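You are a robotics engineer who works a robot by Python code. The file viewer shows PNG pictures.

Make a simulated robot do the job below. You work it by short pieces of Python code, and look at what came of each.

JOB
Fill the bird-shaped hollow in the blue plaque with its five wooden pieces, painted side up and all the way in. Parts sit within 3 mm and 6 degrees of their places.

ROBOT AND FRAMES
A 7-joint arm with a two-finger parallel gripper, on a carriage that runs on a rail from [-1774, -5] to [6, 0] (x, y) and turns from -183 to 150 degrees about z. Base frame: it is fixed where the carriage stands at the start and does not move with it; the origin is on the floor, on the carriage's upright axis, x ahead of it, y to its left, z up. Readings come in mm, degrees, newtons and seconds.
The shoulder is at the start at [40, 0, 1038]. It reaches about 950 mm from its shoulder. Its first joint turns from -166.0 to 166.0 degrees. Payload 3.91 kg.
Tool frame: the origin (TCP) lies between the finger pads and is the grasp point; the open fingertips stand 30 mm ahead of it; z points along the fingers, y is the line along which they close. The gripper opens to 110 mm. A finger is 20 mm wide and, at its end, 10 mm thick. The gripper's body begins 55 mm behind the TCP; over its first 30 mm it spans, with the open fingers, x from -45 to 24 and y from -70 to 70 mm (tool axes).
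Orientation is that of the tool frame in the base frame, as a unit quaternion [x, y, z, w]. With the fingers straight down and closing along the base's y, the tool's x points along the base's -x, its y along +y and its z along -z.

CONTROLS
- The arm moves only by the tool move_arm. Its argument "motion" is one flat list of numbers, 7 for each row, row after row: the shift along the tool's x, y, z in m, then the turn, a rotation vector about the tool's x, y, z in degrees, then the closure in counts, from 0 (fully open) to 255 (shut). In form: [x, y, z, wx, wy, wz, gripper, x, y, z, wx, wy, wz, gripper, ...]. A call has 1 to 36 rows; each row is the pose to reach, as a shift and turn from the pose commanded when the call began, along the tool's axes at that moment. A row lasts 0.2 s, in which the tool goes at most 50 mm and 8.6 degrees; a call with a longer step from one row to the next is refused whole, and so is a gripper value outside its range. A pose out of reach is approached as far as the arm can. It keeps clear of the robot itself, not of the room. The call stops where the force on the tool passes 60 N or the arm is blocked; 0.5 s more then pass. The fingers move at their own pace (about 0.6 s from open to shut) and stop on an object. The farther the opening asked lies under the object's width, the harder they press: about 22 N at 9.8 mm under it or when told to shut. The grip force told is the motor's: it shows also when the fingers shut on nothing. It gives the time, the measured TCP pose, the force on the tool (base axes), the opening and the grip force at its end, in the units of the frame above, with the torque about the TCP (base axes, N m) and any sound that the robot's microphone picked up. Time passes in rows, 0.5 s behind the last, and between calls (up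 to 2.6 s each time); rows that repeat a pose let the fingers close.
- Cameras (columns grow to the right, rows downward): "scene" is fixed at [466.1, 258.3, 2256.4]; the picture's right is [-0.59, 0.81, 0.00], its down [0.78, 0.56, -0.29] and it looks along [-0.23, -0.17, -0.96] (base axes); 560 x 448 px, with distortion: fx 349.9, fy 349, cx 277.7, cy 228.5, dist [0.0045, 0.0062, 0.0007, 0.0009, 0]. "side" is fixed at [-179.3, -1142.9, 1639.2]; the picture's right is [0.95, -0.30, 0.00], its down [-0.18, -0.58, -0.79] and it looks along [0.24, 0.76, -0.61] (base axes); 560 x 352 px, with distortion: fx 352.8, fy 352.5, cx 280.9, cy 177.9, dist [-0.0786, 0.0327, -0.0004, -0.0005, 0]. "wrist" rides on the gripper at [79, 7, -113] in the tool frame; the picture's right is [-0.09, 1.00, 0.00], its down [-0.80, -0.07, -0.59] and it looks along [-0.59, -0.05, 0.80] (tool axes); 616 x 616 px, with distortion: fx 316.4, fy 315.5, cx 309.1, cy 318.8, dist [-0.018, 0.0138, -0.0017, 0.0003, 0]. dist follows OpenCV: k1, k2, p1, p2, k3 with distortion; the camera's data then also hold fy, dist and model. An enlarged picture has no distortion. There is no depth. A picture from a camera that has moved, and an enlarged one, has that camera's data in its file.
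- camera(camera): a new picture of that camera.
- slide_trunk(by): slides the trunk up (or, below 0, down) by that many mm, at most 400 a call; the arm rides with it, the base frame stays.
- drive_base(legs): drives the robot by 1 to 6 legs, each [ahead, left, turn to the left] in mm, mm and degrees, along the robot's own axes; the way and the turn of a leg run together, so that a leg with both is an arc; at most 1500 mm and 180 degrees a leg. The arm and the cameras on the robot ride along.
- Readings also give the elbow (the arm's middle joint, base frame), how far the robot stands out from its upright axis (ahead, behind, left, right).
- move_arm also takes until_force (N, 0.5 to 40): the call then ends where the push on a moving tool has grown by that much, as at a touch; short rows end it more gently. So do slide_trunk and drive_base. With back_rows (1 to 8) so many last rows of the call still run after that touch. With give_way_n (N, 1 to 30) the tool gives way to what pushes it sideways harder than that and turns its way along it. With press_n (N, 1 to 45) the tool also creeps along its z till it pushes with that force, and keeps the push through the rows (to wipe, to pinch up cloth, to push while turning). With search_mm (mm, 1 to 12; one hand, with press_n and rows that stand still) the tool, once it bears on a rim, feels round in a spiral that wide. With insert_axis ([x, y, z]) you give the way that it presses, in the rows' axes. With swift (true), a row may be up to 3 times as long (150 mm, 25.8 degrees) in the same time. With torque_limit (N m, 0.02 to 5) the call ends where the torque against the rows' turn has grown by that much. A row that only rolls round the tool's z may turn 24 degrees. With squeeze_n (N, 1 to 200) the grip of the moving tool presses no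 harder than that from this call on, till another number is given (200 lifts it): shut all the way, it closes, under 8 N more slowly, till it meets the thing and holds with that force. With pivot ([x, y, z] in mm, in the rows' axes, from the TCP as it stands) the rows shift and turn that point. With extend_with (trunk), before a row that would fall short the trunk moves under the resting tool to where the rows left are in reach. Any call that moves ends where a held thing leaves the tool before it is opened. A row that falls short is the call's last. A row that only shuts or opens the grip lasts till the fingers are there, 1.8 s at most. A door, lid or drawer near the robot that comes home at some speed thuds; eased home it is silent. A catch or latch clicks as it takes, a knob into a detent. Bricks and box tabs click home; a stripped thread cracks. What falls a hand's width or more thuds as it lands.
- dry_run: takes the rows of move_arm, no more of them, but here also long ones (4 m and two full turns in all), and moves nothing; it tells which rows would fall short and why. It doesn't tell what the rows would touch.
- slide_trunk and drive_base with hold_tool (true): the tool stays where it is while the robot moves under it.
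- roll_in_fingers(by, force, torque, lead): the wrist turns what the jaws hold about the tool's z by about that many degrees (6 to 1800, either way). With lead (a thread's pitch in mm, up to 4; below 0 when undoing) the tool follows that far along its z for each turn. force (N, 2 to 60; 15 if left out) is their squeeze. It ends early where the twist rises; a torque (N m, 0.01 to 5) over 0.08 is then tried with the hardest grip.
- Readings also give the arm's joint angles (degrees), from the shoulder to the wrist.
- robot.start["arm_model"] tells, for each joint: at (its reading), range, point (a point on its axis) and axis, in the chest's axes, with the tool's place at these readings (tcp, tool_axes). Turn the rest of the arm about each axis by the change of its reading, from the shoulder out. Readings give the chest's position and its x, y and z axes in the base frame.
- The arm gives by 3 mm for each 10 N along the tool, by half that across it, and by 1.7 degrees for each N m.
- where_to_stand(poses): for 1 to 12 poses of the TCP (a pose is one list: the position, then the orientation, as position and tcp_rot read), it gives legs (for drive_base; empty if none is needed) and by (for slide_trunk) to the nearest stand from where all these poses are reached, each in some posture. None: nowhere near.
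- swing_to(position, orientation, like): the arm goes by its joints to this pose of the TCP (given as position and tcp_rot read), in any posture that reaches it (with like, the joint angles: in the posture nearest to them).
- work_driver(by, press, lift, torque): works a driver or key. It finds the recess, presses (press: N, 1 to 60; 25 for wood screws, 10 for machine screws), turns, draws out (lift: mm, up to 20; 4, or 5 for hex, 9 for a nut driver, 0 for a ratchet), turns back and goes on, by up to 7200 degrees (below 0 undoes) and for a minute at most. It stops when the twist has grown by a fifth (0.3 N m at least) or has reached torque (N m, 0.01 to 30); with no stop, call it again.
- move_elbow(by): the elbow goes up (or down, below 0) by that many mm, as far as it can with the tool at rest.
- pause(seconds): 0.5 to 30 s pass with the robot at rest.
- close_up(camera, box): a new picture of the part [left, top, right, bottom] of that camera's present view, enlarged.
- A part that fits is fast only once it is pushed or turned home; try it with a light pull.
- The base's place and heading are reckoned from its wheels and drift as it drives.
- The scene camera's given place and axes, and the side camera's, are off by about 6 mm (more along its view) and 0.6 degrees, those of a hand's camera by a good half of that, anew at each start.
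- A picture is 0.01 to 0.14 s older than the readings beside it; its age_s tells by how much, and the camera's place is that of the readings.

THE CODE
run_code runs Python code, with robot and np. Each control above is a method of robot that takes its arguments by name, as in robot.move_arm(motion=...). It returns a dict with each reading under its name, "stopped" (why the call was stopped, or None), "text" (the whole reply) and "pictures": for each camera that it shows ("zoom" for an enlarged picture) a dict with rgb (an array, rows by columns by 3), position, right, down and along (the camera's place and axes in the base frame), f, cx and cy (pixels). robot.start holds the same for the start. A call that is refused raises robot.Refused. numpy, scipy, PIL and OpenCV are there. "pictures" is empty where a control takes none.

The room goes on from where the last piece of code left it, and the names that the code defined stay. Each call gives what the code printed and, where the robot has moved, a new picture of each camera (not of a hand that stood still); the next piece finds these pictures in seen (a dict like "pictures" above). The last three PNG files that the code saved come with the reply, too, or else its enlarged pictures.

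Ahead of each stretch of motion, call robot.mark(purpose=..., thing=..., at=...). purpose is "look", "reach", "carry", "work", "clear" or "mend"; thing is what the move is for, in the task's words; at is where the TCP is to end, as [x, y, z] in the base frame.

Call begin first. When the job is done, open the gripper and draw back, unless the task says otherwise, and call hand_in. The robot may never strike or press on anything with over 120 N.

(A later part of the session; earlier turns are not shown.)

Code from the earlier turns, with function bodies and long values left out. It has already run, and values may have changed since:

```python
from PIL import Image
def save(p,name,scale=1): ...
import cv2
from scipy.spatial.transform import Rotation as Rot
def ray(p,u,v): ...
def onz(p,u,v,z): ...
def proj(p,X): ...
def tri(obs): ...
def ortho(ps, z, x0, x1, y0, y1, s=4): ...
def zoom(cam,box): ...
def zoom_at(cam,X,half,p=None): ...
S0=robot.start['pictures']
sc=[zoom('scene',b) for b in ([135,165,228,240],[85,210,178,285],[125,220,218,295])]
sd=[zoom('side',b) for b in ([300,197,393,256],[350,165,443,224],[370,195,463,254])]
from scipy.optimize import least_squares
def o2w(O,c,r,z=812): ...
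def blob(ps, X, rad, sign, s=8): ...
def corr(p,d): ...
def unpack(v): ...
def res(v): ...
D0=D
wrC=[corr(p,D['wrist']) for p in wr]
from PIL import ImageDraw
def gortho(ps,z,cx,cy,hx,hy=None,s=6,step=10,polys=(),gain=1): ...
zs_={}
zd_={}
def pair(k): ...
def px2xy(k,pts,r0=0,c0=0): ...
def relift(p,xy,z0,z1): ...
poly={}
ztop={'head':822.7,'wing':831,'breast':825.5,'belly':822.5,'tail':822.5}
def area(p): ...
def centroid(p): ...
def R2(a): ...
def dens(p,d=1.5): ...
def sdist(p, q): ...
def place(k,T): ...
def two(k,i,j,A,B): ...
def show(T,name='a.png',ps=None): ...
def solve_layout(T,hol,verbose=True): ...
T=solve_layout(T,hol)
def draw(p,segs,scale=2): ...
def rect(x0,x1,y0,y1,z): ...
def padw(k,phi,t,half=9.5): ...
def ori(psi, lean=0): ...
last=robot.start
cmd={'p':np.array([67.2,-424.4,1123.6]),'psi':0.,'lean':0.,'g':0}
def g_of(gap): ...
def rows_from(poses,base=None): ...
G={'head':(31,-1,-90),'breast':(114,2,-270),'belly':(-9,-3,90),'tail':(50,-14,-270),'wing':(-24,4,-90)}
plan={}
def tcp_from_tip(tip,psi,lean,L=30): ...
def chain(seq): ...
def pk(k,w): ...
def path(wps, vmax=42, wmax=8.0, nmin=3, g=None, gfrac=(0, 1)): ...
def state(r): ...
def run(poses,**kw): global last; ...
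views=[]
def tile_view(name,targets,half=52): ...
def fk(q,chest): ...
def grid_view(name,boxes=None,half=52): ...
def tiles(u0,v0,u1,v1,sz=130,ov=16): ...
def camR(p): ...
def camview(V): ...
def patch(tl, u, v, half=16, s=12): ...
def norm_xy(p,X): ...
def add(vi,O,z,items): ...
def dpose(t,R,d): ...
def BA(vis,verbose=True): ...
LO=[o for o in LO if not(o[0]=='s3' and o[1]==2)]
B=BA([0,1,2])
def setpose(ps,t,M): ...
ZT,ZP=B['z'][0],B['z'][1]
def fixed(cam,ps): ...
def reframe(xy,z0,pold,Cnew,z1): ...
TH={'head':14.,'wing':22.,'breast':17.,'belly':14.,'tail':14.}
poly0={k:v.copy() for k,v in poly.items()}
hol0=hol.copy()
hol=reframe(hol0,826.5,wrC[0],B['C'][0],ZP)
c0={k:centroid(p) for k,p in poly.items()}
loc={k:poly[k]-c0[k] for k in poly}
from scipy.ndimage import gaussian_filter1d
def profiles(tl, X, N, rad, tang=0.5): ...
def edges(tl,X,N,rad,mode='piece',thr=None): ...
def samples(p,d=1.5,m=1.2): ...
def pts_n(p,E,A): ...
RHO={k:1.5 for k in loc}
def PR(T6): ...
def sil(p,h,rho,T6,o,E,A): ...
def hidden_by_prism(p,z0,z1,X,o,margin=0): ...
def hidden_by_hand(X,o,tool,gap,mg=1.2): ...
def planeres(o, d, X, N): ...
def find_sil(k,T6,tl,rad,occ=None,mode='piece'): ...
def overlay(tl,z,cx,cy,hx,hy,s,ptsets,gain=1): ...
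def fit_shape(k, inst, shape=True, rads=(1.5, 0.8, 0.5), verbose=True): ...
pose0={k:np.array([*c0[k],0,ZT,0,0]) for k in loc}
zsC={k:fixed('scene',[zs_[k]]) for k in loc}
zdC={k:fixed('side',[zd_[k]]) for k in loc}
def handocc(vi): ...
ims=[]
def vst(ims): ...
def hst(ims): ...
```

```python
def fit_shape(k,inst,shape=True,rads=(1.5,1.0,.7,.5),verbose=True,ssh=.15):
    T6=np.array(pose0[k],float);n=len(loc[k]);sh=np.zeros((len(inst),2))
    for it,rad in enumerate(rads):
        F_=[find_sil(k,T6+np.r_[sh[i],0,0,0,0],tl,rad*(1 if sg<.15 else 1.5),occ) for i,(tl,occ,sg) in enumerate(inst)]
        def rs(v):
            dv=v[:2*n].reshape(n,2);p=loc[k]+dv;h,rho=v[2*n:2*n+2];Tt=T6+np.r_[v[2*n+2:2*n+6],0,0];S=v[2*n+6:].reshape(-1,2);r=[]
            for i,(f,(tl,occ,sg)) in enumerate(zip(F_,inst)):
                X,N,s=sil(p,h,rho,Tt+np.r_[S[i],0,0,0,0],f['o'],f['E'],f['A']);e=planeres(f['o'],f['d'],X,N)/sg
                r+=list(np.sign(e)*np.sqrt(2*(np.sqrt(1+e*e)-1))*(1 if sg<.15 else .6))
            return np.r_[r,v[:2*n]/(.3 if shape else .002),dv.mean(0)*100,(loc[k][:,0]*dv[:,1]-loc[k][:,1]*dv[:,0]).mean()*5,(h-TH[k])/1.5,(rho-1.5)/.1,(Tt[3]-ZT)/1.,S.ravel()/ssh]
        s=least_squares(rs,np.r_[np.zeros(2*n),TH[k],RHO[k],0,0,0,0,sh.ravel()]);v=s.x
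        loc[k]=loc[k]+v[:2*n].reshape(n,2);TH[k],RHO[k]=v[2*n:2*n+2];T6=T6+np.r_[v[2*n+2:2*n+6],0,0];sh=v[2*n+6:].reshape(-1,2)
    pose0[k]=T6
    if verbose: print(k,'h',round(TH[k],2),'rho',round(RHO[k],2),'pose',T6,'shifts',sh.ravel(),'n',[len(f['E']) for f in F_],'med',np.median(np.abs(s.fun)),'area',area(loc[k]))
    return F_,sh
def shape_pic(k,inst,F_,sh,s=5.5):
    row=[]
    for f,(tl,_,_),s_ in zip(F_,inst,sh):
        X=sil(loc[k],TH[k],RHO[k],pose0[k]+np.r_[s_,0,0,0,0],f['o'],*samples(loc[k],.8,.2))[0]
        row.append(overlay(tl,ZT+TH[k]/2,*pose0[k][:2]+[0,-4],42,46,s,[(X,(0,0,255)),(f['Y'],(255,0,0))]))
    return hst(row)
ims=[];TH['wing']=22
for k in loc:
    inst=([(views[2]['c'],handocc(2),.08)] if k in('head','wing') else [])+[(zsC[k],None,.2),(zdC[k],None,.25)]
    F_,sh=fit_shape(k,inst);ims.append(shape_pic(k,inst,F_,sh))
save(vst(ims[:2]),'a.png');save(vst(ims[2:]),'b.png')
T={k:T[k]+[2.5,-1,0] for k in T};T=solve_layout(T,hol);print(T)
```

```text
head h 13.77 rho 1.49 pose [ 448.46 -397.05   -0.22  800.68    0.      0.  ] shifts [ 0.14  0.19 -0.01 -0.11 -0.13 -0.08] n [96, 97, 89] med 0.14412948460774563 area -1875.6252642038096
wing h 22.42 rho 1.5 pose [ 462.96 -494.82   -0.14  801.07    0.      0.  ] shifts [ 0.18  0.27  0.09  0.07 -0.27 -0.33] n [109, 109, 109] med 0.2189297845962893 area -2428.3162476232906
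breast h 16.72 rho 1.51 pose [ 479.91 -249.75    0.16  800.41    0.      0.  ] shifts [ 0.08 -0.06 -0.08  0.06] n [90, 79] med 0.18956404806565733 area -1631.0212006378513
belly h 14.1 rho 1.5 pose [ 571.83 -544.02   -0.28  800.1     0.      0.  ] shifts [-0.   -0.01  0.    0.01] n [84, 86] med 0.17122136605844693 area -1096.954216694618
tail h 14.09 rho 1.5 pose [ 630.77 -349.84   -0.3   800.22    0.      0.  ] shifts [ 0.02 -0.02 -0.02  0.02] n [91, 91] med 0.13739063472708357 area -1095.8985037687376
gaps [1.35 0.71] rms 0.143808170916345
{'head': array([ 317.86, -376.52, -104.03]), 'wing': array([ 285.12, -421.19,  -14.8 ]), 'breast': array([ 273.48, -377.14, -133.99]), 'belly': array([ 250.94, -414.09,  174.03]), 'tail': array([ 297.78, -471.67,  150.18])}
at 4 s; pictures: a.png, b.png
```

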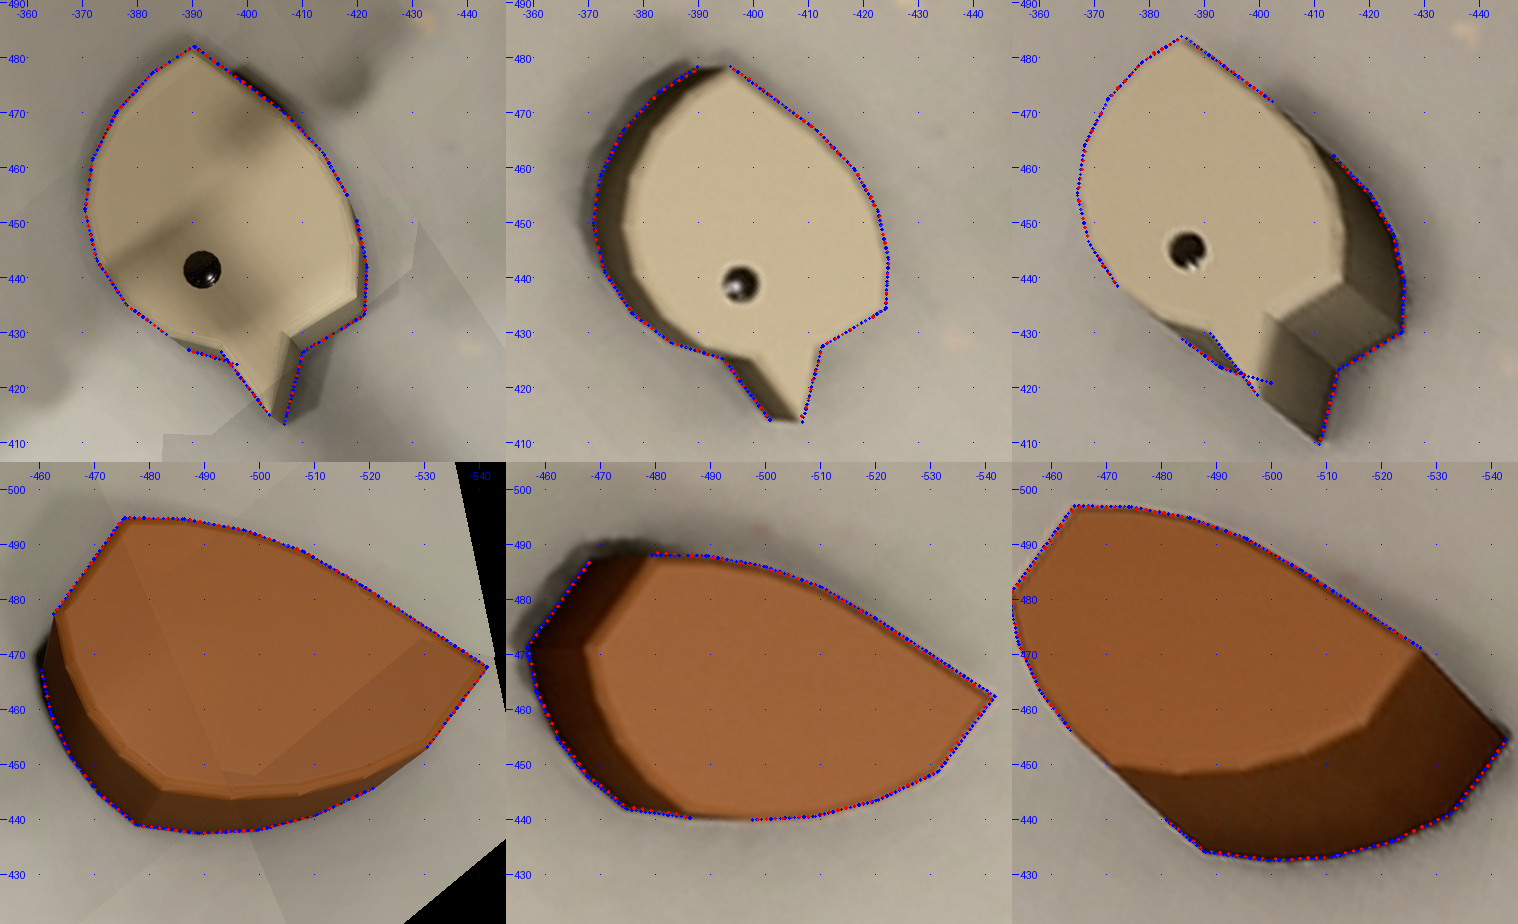

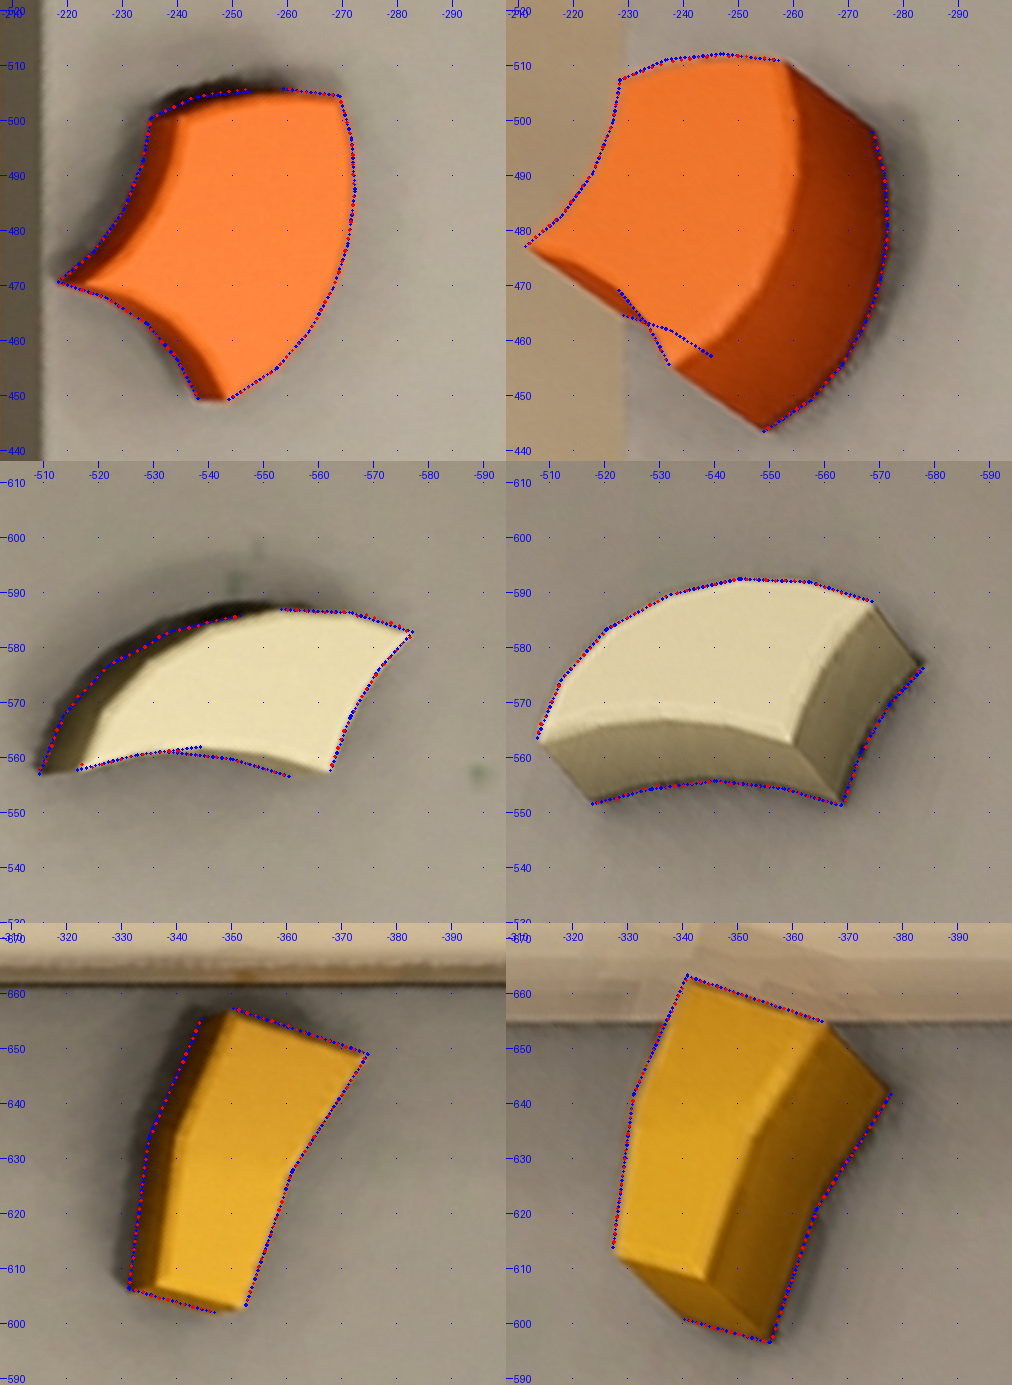

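```python
ZT=800.4
def replan(k):
    ph,t,off=G[k];w,c,a,b=padw(k,ph,t)
    rot=T[k][2]-(360 if k=='tail' else 0)-pose0[k][2];gl=R2(-T[k][2])@c
    plan[k].update(w=w,gl=gl,place=c+T[k][:2],pick=pose0[k][:2]+R2(pose0[k][2])@gl,psi1=ph+off,psi0=ph+off-rot)
    print(k,plan[k],np.round(a,1),np.round(b,1))
for k in G: replan(k)
q=plan['head'];off=B['Tc'][2][0]-cmd['p'];print('offset',off)
tgt=np.array([*q['pick'],ZT+7.2+30])
robot.mark(purpose='reach',thing='head piece',at=[float(x) for x in tgt])
r=run(path([(tgt-off*.7+[0,0,14],q['psi0'],0),(tgt-off*.7,q['psi0'],0)],vmax=14,g=g_of(56)),until_force=5)
print('to target',np.array(r['position'])-tgt)
if not r['stopped'] and abs(r['position'][2]-tgt[2])<1.3:
    r=run([(cmd['p'],cmd['psi'],0,g_of(q['w']-11))]*2)
```

```text
head {'w': np.float64(43.380777812516506), 'gl': array([0.18, 1.23]), 'place': array([ 319.01, -376.99]), 'pick': array([ 448.65, -395.82]), 'psi1': -59, 'psi0': np.float64(44.80608213207924), 'lean': 0} [-0.7  1.5] [-5.2  5.9]
breast {'w': np.float64(36.76308553854365), 'gl': array([ 1.79, -0.92]), 'place': array([ 271.58, -377.78]), 'pick': array([ 481.7 , -250.67]), 'psi1': -156, 'psi0': np.float64(-21.842223141934994), 'lean': 0} [-7.5 -2.4] [-9.5  9.3]
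belly {'w': np.float64(26.766655950955688), 'gl': array([1.48, 2.93]), 'place': array([ 249.16, -416.84]), 'pick': array([ 573.33, -541.1 ]), 'psi1': 81, 'psi0': np.float64(-93.31571150960775), 'lean': 0} [8.8 9.5] [7.3 9.3]
tail {'w': np.float64(21.080580967069693), 'gl': array([-13.46,   4.25]), 'place': array([ 307.35, -482.05]), 'pick': array([ 617.33, -345.53]), 'psi1': -220, 'psi0': np.float64(-10.479500622683958), 'lean': 18} [8.2 9.4] [5.5 9.4]
wing {'w': np.float64(46.017493156387246), 'gl': array([0.04, 4.05]), 'place': array([ 286.19, -417.29]), 'pick': array([ 463.01, -490.77]), 'psi1': -114, 'psi0': np.float64(-99.34889130386361), 'lean': 0} [0.3 9.4] [0.5 7.5]
offset [1.51 1.59 1.08]
rows 5 t 7.0 stopped None | pos [ 447.4 -397.9  836.5] err [-0.2  -0.97 -0.34] roterr [0.   0.   0.12] F [-0.1, 0.8, -0.6] Tq [0.0, 0.01, 0.0] gap 55.3 0.1 q [54.0, 46.0, 14.2, 91.7, -14.8, 44.1, -78.2]
to target [-1.25 -2.08 -1.1 ]
rows 2 t 7.8 stopped None | pos [ 447.4 -397.9  836.5] err [-0.2  -0.97 -0.34] roterr [0.   0.   0.12] F [-0.1, -0.1, 0.2] Tq [0.0, -0.04, 0.02] gap 32.8 0.0 q [54.0, 46.0, 14.2, 91.7, -14.8, 44.1, -78.2]
at 8 s; pictures: scene, wrist, side
```

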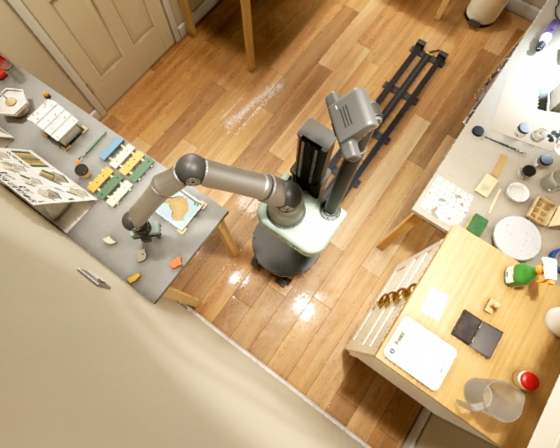

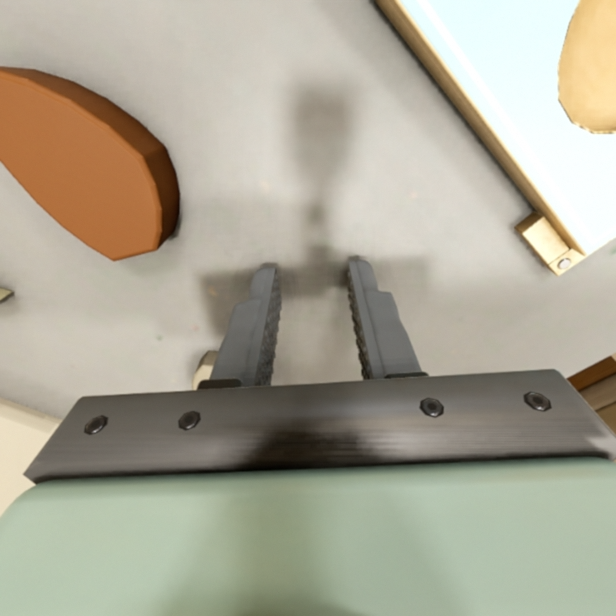

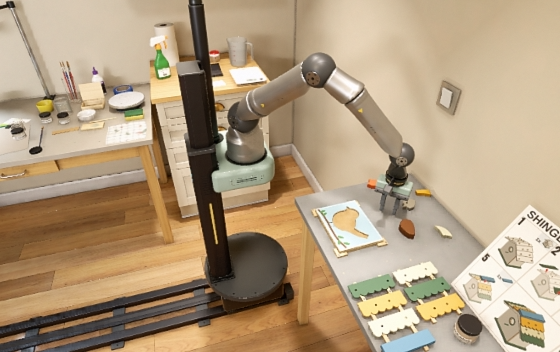

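```python
V=grid_view('after_slip',tiles(0,0,616,400,sz=150))
a=fixed('scene',[zoom('scene',[100,215,193,290])]);b=fixed('side',[zoom('side',[362,170,455,229])])
save(hst([a[0]['rgb'],b[0]['rgb']]),'a.png',1.4)
save(gortho(a,ZT+13,540,-400,130,170,s=3.5),'b.png')
f=zoom('wrist',[180,230,400,400]);save(f,'c.png',1.6)
print(last['text'])
```

```text
clock: 7.8
position: [447.4, -397.9, 836.5]
tcp_rot: [-0.382, 0.924, 0.0, 0.0]
contact_force: [-0.1, -0.1, 0.2]
mean force: [-0.31, 0.05, -0.18]
ft_torque: [0.0, -0.04, 0.02]
finger_gap: 32.8
finger_force: 0.0
joint angles: [54.0, 46.0, 14.2, 91.7, -14.8, 44.1, -78.2]
elbow: [221.2, -234.3, 1272.6]
joints allow a turn about the tool's z of: [300.0, -120.0]
trunk travel left (down, up): [-483.0, 107.0]
robot x, y, heading: [1.1, 0.6, 0.0]
stands out: [508.0, 1985.0, 232.0, 471.0]
chest position: [-0.3, -0.7, 1038.2]
chest axes: [[1.0, 0.0, 0.0], [0.0, 1.0, 0.0], [0.0, 0.0, 1.0]]
at 8 s; pictures: a.png, b.png, c.png
```

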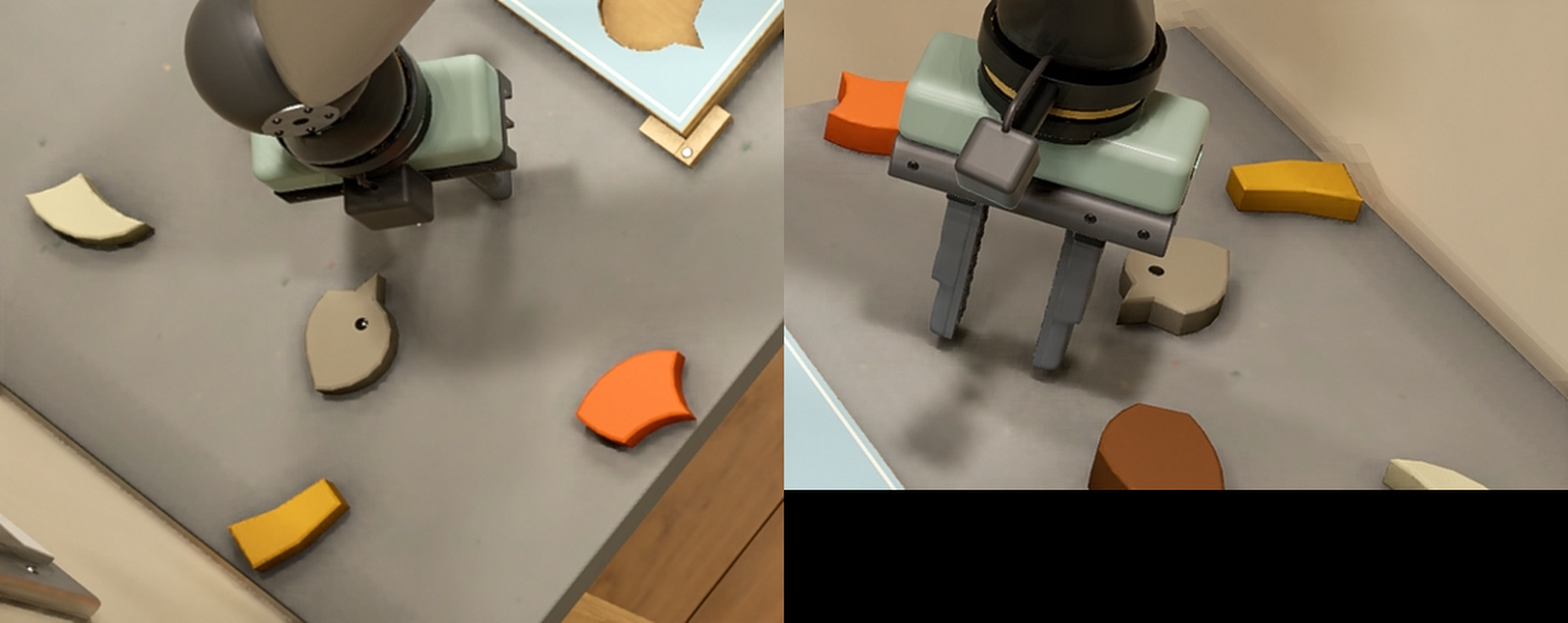

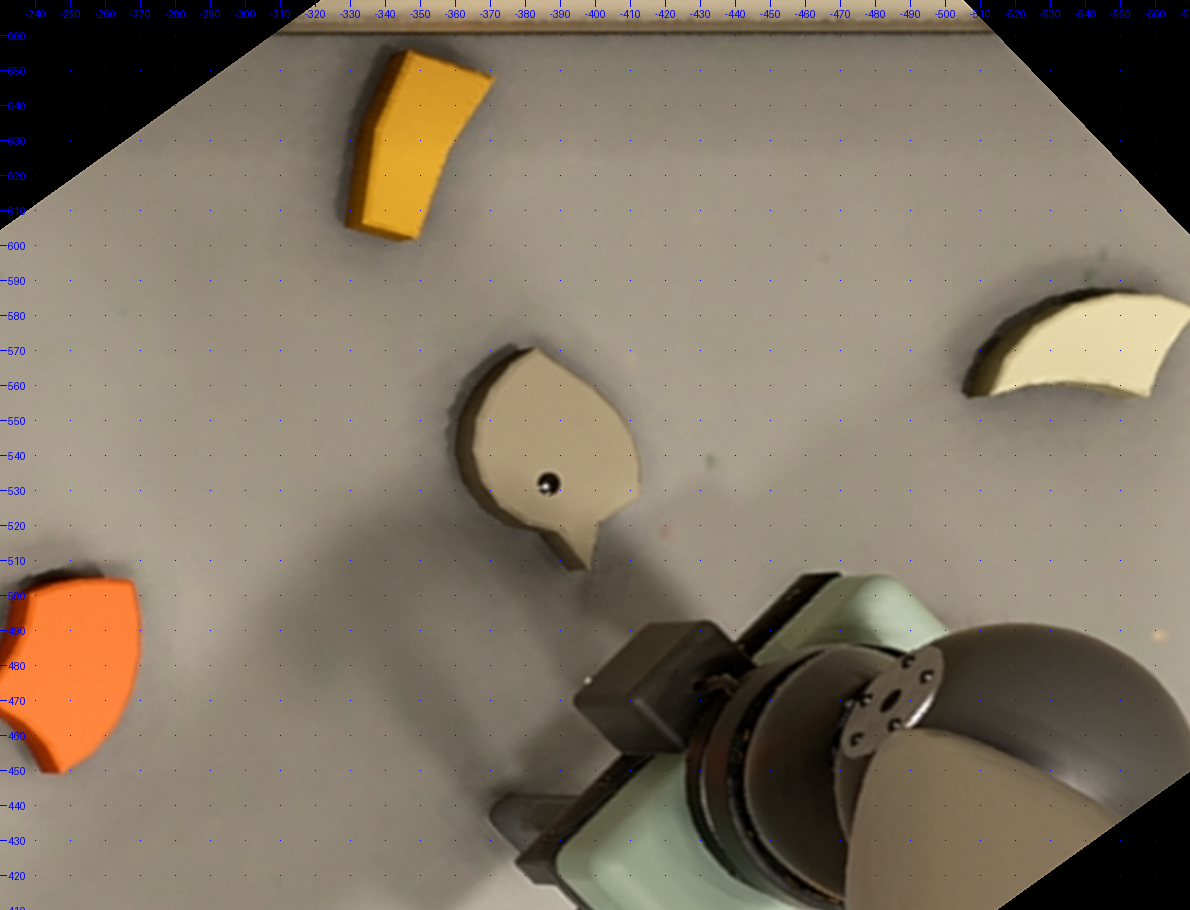

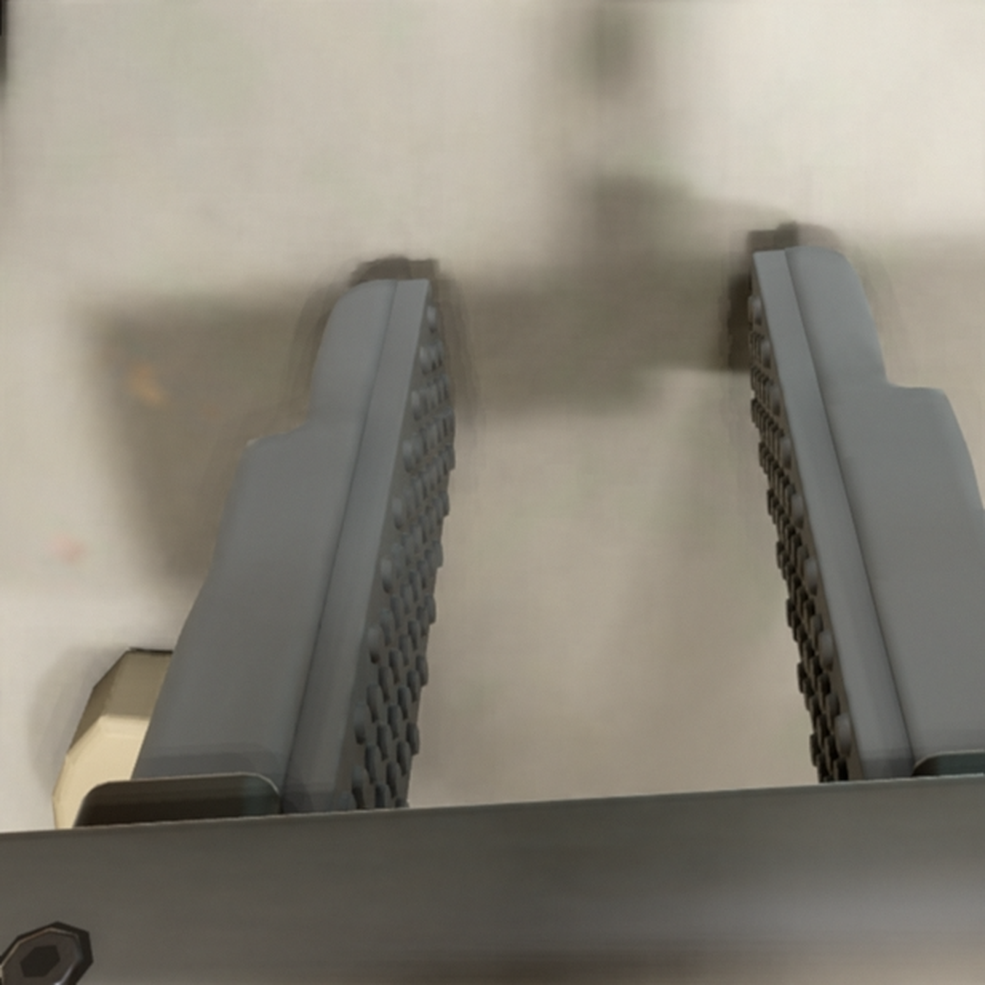

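```python
Ht,HR=B['H'];Hnt,HnR=B['Hn']
def tool_est(V):
    r=V['r'];p=V['full']
    t1,R1=np.array(r['position']),Rot.from_quat(r['tcp_rot']);t2,R2_=fk(r['joint angles'],np.array([0,0,r['chest position'][2]-.1]))
    R3=Rot.from_matrix(camR(p))*HnR.inv()
    R=Rot.concatenate([R1,R2_,R3]).mean([1.5,1,1]);t3=p['position']-R.apply(Hnt)
    return (t1+.6*t2+.8*t3)/2.4,R
def settle(V):
    t,R=tool_est(V);V['tool']=(t,R);V['c']=setpose(V['z'],t+R.apply(Ht),(R*HR).as_matrix());return V
def fit_pose(k,T6,inst,free=(0,1,2),rads=(3,1.5,.8,.5),prior=None,verbose=True,mode='piece'):
    T6=np.array(T6,float);Tp=T6.copy();free=list(free)
    for rad in rads:
        F_=[find_sil(k,T6,tl,rad*(1 if sg<.15 else 1.5),occ,mode) for tl,occ,sg in inst]
        def rs(v):
            Tt=T6.copy();Tt[free]=v;r=[]
            for f,(tl,occ,sg) in zip(F_,inst):
                X,N,s=sil(loc[k],TH[k],RHO[k],Tt,f['o'],f['E'],f['A']);e=planeres(f['o'],f['d'],X,N)/sg
                r+=list(np.sign(e)*np.sqrt(2*(np.sqrt(1+e*e)-1))*(1 if sg<.15 else .6))
            return np.r_[r,(Tt-Tp)/(prior if prior is not None else 100)]
        s=least_squares(rs,T6[free]);T6[free]=s.x
    if verbose: print(k,'pose',T6,'n',[len(f['E']) for f in F_],'med',round(np.median(np.abs(s.fun)),2))
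    return T6,F_
def pose_pic(k,T6,inst,F_,s=5.5,h=44):
    row=[]
    for f,(tl,_,_) in zip(F_,inst):
        X=sil(loc[k],TH[k],RHO[k],T6,f['o'],*samples(loc[k],.8,.2))[0]
        row.append(overlay(tl,T6[3]+TH[k]/2,*T6[:2],h,h,s,[(X,(0,0,255)),(f['Y'],(255,0,0))]))
    return hst(row)
def fz(cam,X): return fixed(cam,[zoom_at(cam,X,46,S0[cam])])
settle(V);print(V['tool'][0])
ims=[]
for k in loc:
    T6=pose0[k].copy()
    if k=='head': T6[:3]=[541,-389.5,-2]
    X=[*T6[:2],ZT+8];inst=[(fz('scene',X),None,.2),(fz('side',X),None,.25)]
    if k=='wing': inst=inst[1:]
    if k=='breast': inst=inst[:1]
    T6,F_=fit_pose(k,T6,inst);print('   moved',T6-pose0[k])
    if k=='head': pose0[k]=T6;ims.append(pose_pic(k,T6,inst,F_))
inst=[(V['c'],None,.08)];T6,F_=fit_pose('wing',pose0['wing'],inst,free=(0,1,2,3));print('wing by wrist',T6-pose0['wing'])
ims.append(pose_pic('wing',T6,inst,F_))
save(hst(ims),'a.png');replan('head')
```

```text
[ 448.26 -396.86  837.04]
head pose [ 541.3  -388.97    1.48  800.68    0.      0.  ] n [97, 83] med 0.23
   moved [92.84  8.08  1.7   0.    0.    0.  ]
wing pose [ 462.74 -495.04   -0.12  801.07    0.      0.  ] n [109] med 0.24
   moved [-0.22 -0.22  0.02  0.    0.    0.  ]
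breast pose [ 480.   -249.85    0.48  800.41    0.      0.  ] n [90] med 0.28
   moved [ 0.09 -0.1   0.32  0.    0.    0.  ]
belly pose [ 571.74 -544.09   -0.22  800.1     0.      0.  ] n [84, 86] med 0.26
   moved [-0.09 -0.07  0.06  0.    0.    0.  ]
tail pose [ 630.74 -349.85   -0.28  800.22    0.      0.  ] n [91, 91] med 0.23
   moved [-0.03 -0.01  0.02  0.    0.    0.  ]
wing pose [ 462.68 -494.44   -0.15  800.91    0.      0.  ] n [84] med 0.05
wing by wrist [-0.28  0.38 -0.01 -0.16  0.    0.  ]
head {'w': np.float64(43.380777812516506), 'gl': array([0.18, 1.23]), 'place': array([ 319.01, -376.99]), 'pick': array([ 541.45, -387.73]), 'psi1': -59, 'psi0': np.float64(46.508678311286346), 'lean': 0} [-0.7  1.5] [-5.2  5.9]
at 8 s; pictures: a.png
```

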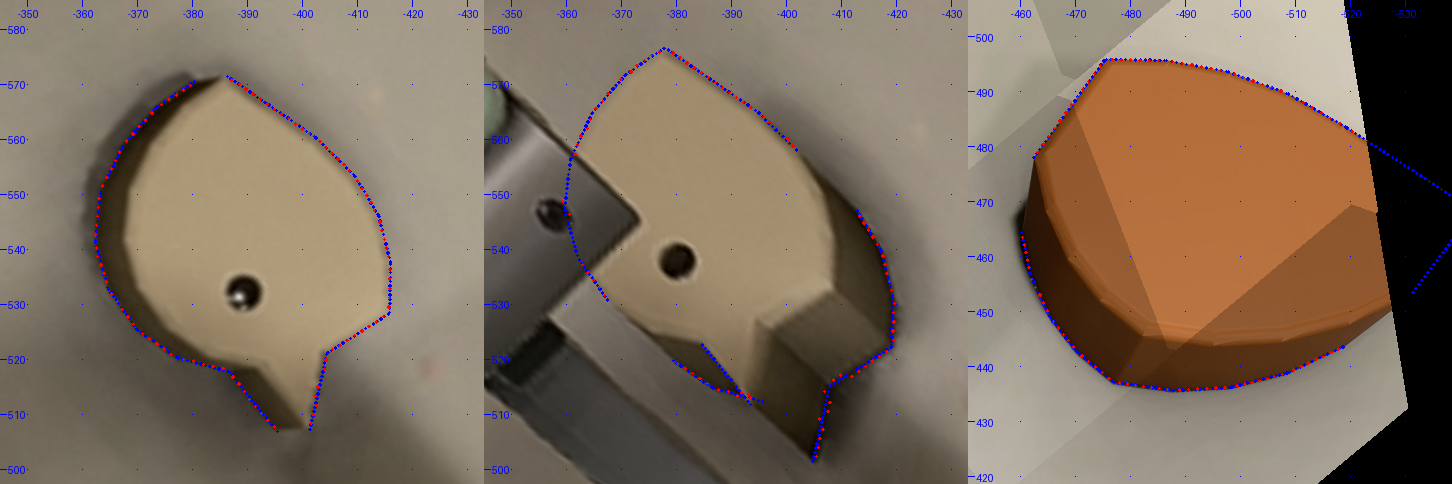

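```python
q=plan['head'];tgt=np.array([*q['pick'],ZT+7.2+30])
robot.mark(purpose='mend',thing='head piece',at=[float(x) for x in tgt])
p0=cmd['p'].copy()
r=run(path([(p0+[6,0,24],45,0),(p0+[48,4,38],45.7,0),(tgt+[-5,0,30],q['psi0'],0),(tgt+[0,0,17],q['psi0'],0)],vmax=24,g=g_of(62),gfrac=(0,.7)))
def look(name,box=(205,170,425,390),extra=()):
    V=settle(grid_view(name,tiles(*box,sz=120,ov=20)+list(extra)));print('tool est',V['tool'][0],'- cmd',V['tool'][0]-cmd['p']);return V
def hocc(V): return lambda X,o,s: hidden_by_hand(X,o,V['tool'],V['r']['finger_gap'])
V=look('head_hover2')
inst=[(V['c'],hocc(V),.08)];T6,F_=fit_pose('head',pose0['head'],inst,free=(0,1,2,3));print(T6-pose0['head'])
save(pose_pic('head',T6,inst,F_,9),'a.png')
```

```text
rows 7 t 9.6 stopped None | pos [ 540.1 -387.3  855.5] err [-1.35  0.43  0.9 ] roterr [-0.09  0.21 -0.25] F [-0.9, -0.1, 0.2] Tq [0.02, 0.03, 0.0] gap 61.7 0.0 q [46.3, 52.6, 14.7, 74.6, -14.5, 54.7, -74.9]
tool est [ 540.94 -387.18  855.53] - cmd [-0.51  0.55  0.93]
head pose [ 541.02 -388.01    1.67  801.13    0.      0.  ] n [95] med 0.55
[-0.28  0.96  0.19  0.45  0.    0.  ]
at 10 s; pictures: scene, wrist, side, a.png
```

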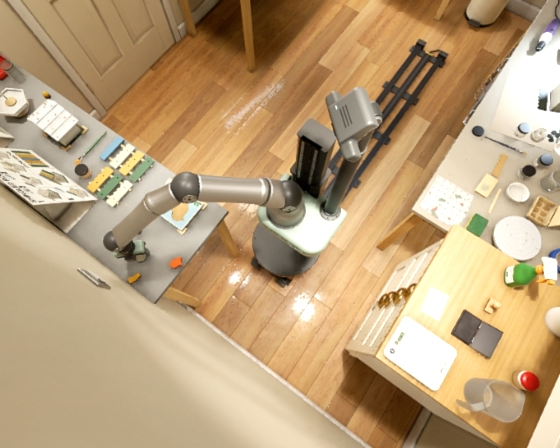

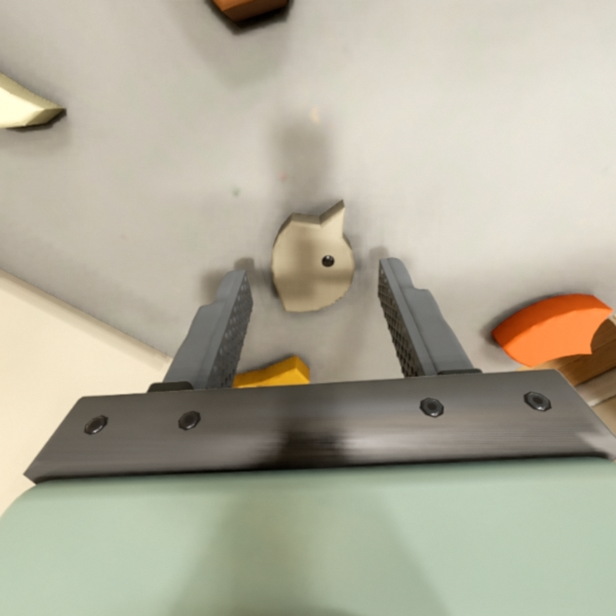

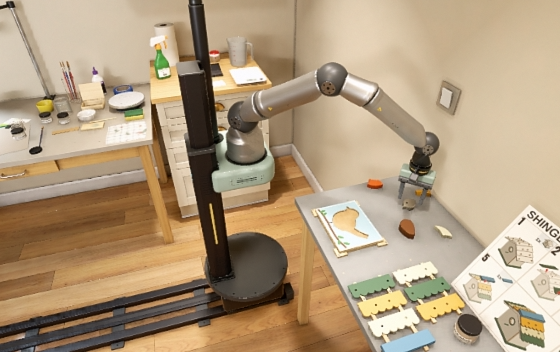

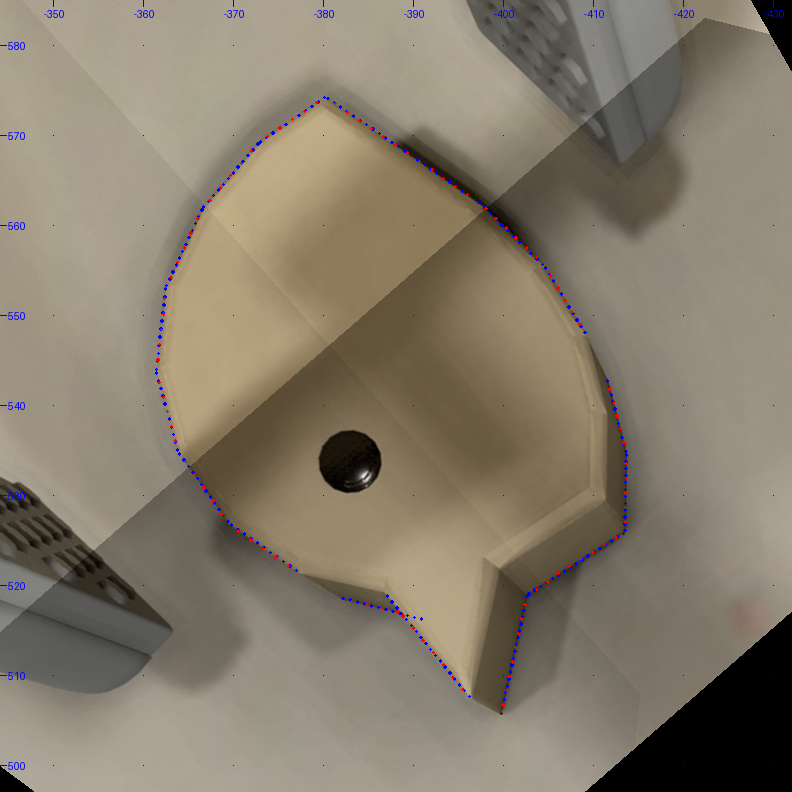

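```python
hv2=V
robot.mark(purpose='reach',thing='head piece',at=[float(x) for x in tgt])
r=run(path([(tgt+[0,.3,-.4],q['psi0'],0)],vmax=12,g=g_of(54)))
V=look('head_open')
inst=[(V['c'],hocc(V),.08)];T6,F_=fit_pose('head',pose0['head'],inst,free=(0,1,2,3));print(T6-pose0['head'],'tips above piece bottom',V['tool'][0][2]-30-T6[3])
im1=pose_pic('head',T6,inst,F_,7);Topen=T6;Vopen=V
if np.abs(T6-pose0['head'])[:3].max()<2.5 and len(F_[0]['E'])>50:
    r=run([(cmd['p'],cmd['psi'],0,255)]*2,squeeze_n=15);print(r['text'])
    V=look('head_closed');inst=[(V['c'],hocc(V),.08)];T6,F_=fit_pose('head',T6,inst,free=(0,1,2,3))
    im1=hst([im1,pose_pic('head',T6,inst,F_,7)])
save(im1,'a.png')
```

```text
rows 3 t 10.9 stopped None | pos [ 540.2 -386.   835.9] err [-1.25  1.43 -1.3 ] roterr [0.12 0.3  0.16] F [0.2, -0.3, 0.5] Tq [0.02, -0.02, -0.02] gap 53.9 0.0 q [46.2, 54.3, 14.5, 74.7, -14.9, 53.0, -75.2]
tool est [ 540.96 -386.35  836.03] - cmd [-0.49  1.08 -1.17]
head pose [ 540.81 -387.44    1.65  800.29    0.      0.  ] n [95] med 0.54
[-0.49  1.52  0.17 -0.38  0.    0.  ] tips above piece bottom 5.731305593061506
rows 2 t 12.1 stopped None | pos [ 540.3 -386.   835.7] err [-1.15  1.43 -1.5 ] roterr [0.12 0.3  0.16] F [0.5, 0.9, -0.3] Tq [0.04, -0.01, 0.01] gap 42.2 13.0 q [46.2, 54.3, 14.5, 74.7, -14.9, 53.0, -75.2]
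clock: 12.1
position: [540.3, -386.0, 835.7]
tcp_rot: [-0.396, 0.918, 0.002, -0.002]
contact_force: [0.5, 0.9, -0.3]
mean force: [0.17, 0.1, 0.02]
ft_torque: [0.04, -0.01, 0.01]
finger_gap: 42.2
finger_force: 13.0
joint angles: [46.2, 54.3, 14.5, 74.7, -14.9, 53.0, -75.2]
elbow: [273.6, -229.9, 1230.9]
joints allow a turn about the tool's z of: [290.0, -120.0]
trunk travel left (down, up): [-483.0, 107.0]
robot x, y, heading: [1.1, 0.6, 0.0]
stands out: [600.0, 1985.0, 232.0, 464.0]
chest position: [-0.3, -0.7, 1038.2]
chest axes: [[1.0, 0.0, 0.0], [0.0, 1.0, 0.0], [0.0, 0.0, 1.0]]
tool est [ 541.   -386.35  835.87] - cmd [-0.45  1.08 -1.33]
head pose [ 540.88 -387.43    1.63  800.41    0.      0.  ] n [76] med 0.58
at 12 s; pictures: scene, wrist, side, a.png
```

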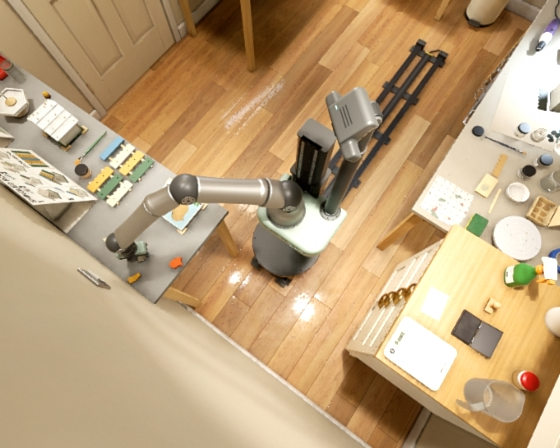

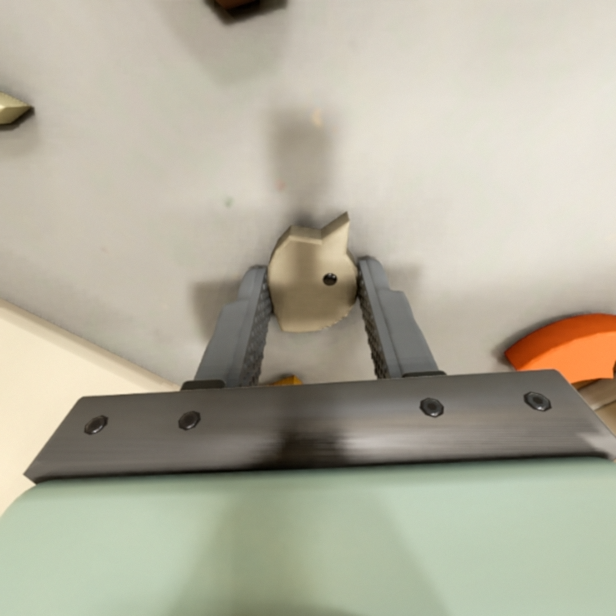

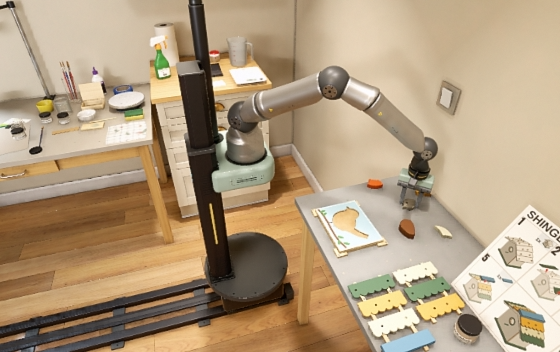

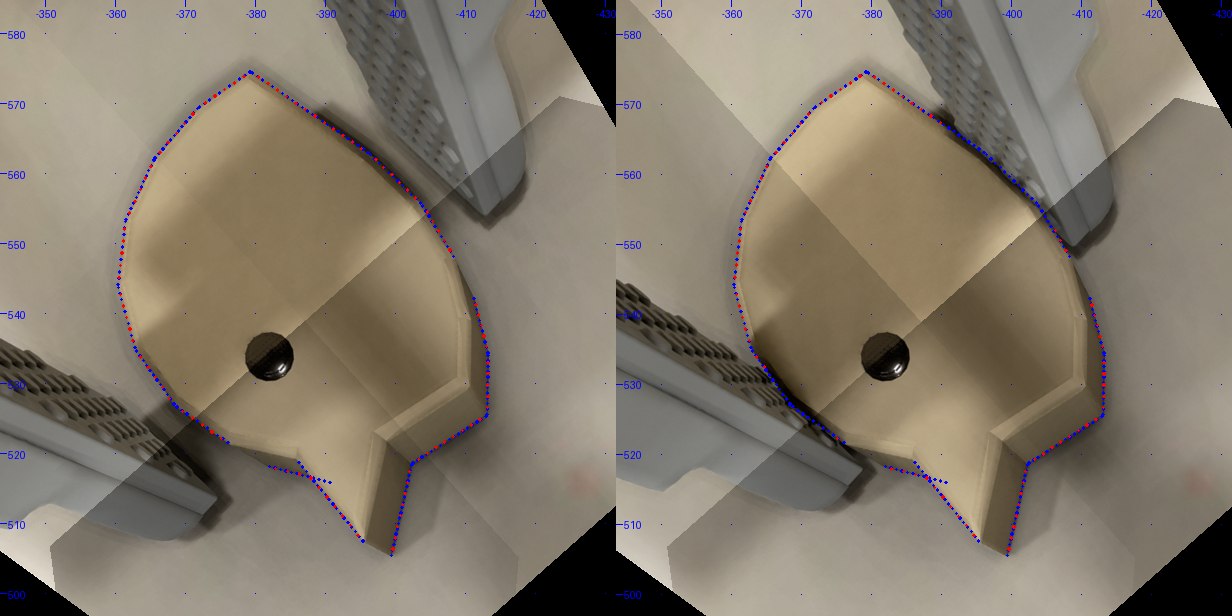

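```python
def in_hand(V,T6):
    t,R=V['tool'];return R.inv().apply(np.array([T6[0],T6[1],T6[3]])-t),R.inv()*PR(T6)
def from_hand(tool,ih):
    t,R=tool;p=t+R.apply(ih[0]);Rp=R*ih[1];z=Rp.apply([0,0,1.])
    ax=np.cross([0,0,1.],z);tl=np.degrees(ax*np.arcsin(min(1,np.linalg.norm(ax)))/max(np.linalg.norm(ax),1e-12))
    th=(Rot.from_rotvec(np.radians(tl)).inv()*Rp).as_euler('zyx',degrees=True)[0]
    return np.array([p[0],p[1],th,p[2],tl[0],tl[1]])
def tool_for(ih,x,y,th,z,lean):
    # yaw and TCP that put the held piece at this pose
    psi=cmd['psi'];d=th-from_hand((np.zeros(3),ori(psi,lean)),ih)[2]
    d+=360*np.round((plan[cur]['psi1']-psi-d)/360);psi+=d
    return np.array([x,y,z])-ori(psi,lean).apply(ih[0]),psi
cur='head';IH=in_hand(V,T6);print(IH[0])
pp,psi=tool_for(IH,*T[cur],ZP+5,0);print(pp,psi)
robot.mark(purpose='carry',thing='head piece',at=[float(x) for x in pp-[0,0,10]])
p0=cmd['p'].copy();s0=cmd['psi']
r=run(path([(p0+[-3,0,26],s0-3,0),((p0+pp)/2+[0,0,48],(s0+psi)/2,0),(pp+[3,0,22],psi+3,0),(pp,psi,0)],vmax=26))
# painted edges of the plaque, as marks for the wrist camera
ref=views[1]['c'];s_=6;im=cv2.GaussianBlur(ortho(ref,ZP,210,256,-515,-322,s_),(0,0),1.5).astype(np.float32)
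ch=(im[...,2]/(im.sum(2)+30)*900).astype(np.float32)
gy,gx=cv2.Sobel(ch,cv2.CV_32F,0,1),cv2.Sobel(ch,cv2.CV_32F,1,0)
ce=cv2.Canny(gx.astype(np.int16),gy.astype(np.int16),35,60,L2gradient=True)
rr,cc=np.nonzero(ce);X=np.c_[256-(rr+.5)/s_,-322-(cc+.5)/s_,np.full(len(rr),ZP)]
N=np.c_[-gy[rr,cc],-gx[rr,cc],np.zeros(len(rr))];N/=np.linalg.norm(N,axis=1)[:,None]
k=(sdist(hol,X[:,:2])>3)&(X[:,0]>213.5)&(X[:,1]<-326)&(X[:,1]>-511.5);X,N=X[k],N[k]
keep=[]
for i in range(len(X)):
    if not keep or np.linalg.norm(X[keep]-X[i],axis=1).min()>1.8: keep.append(i)
X,N=X[keep],N[keep];t,ok,st=edges(ref,X,N,.6,'any',.03);PX,PN=(X+N*t[:,None])[ok],N[ok];print(len(PX))
# rim refit from the far views
E,A=samples(hol,1.0,1.2);ob=[]
for tl,occ,sg in((ref,handocc(1),.1),(views[0]['c'],None,.15),(fixed('scene',sc[:1]),None,.25),(fixed('side',sd[:1]),None,.25)):
    q_,n_=pts_n(hol,E,A);X=np.c_[q_,np.full(len(E),ZP)];N=np.c_[n_,np.zeros(len(E))]
    t,ok,st=edges(tl,X,N,.7,'rim',.02)
    if occ: ok&=~occ(X,tl[0]['position'],None)
    ob.append((ok,(X+N*t[:,None])[ok,:2],sg));print('rim',ok.sum(),np.median(t[ok]),np.linalg.lstsq(np.c_[n_[ok],np.ones(ok.sum())],t[ok],rcond=None)[0])
def rs(v):
    p=hol+v.reshape(-1,2);r=[]
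    for ok,Y,sg in ob:
        q_,n_=pts_n(p,E[ok],A[ok]);r+=list(((Y-q_)*n_).sum(1)/sg)
    return np.r_[r,v/.3]
hol2=hol+least_squares(rs,np.zeros(hol.size),loss='soft_l1').x.reshape(-1,2);print(np.abs(hol2-hol).max())
save(overlay(ref,ZP,283,-419,78,102,6,[(PX,(255,0,0)),(np.c_[dens(hol2),np.full(len(dens(hol2)),ZP)],(0,0,255))]),'a.png')
```

```text
[ 0.79 -0.78 35.46]
[ 318.93 -376.79  858.15] -58.94596532377746
rows 16 t 15.7 stopped None | pos [ 320.3 -378.5  857. ] err [ 1.37 -1.71 -1.15] roterr [0.16 0.04 0.28] F [0.5, -0.1, 0.3] Tq [-0.01, -0.02, -0.03] gap 42.2 13.5 q [45.6, 32.8, -9.8, 113.1, 9.4, 35.1, -2.8]
286
rim 353 -0.1499999999999988 [-0.02 -0.02 -0.17]
rim 390 -0.1499999999999988 [ 0.06  0.12 -0.14]
rim 391 -0.2499999999999989 [-0.07  0.1  -0.26]
rim 388 -0.1499999999999988 [-0.02 -0.02 -0.15]
0.39689869362251784
at 16 s; pictures: scene, wrist, side, a.png
```

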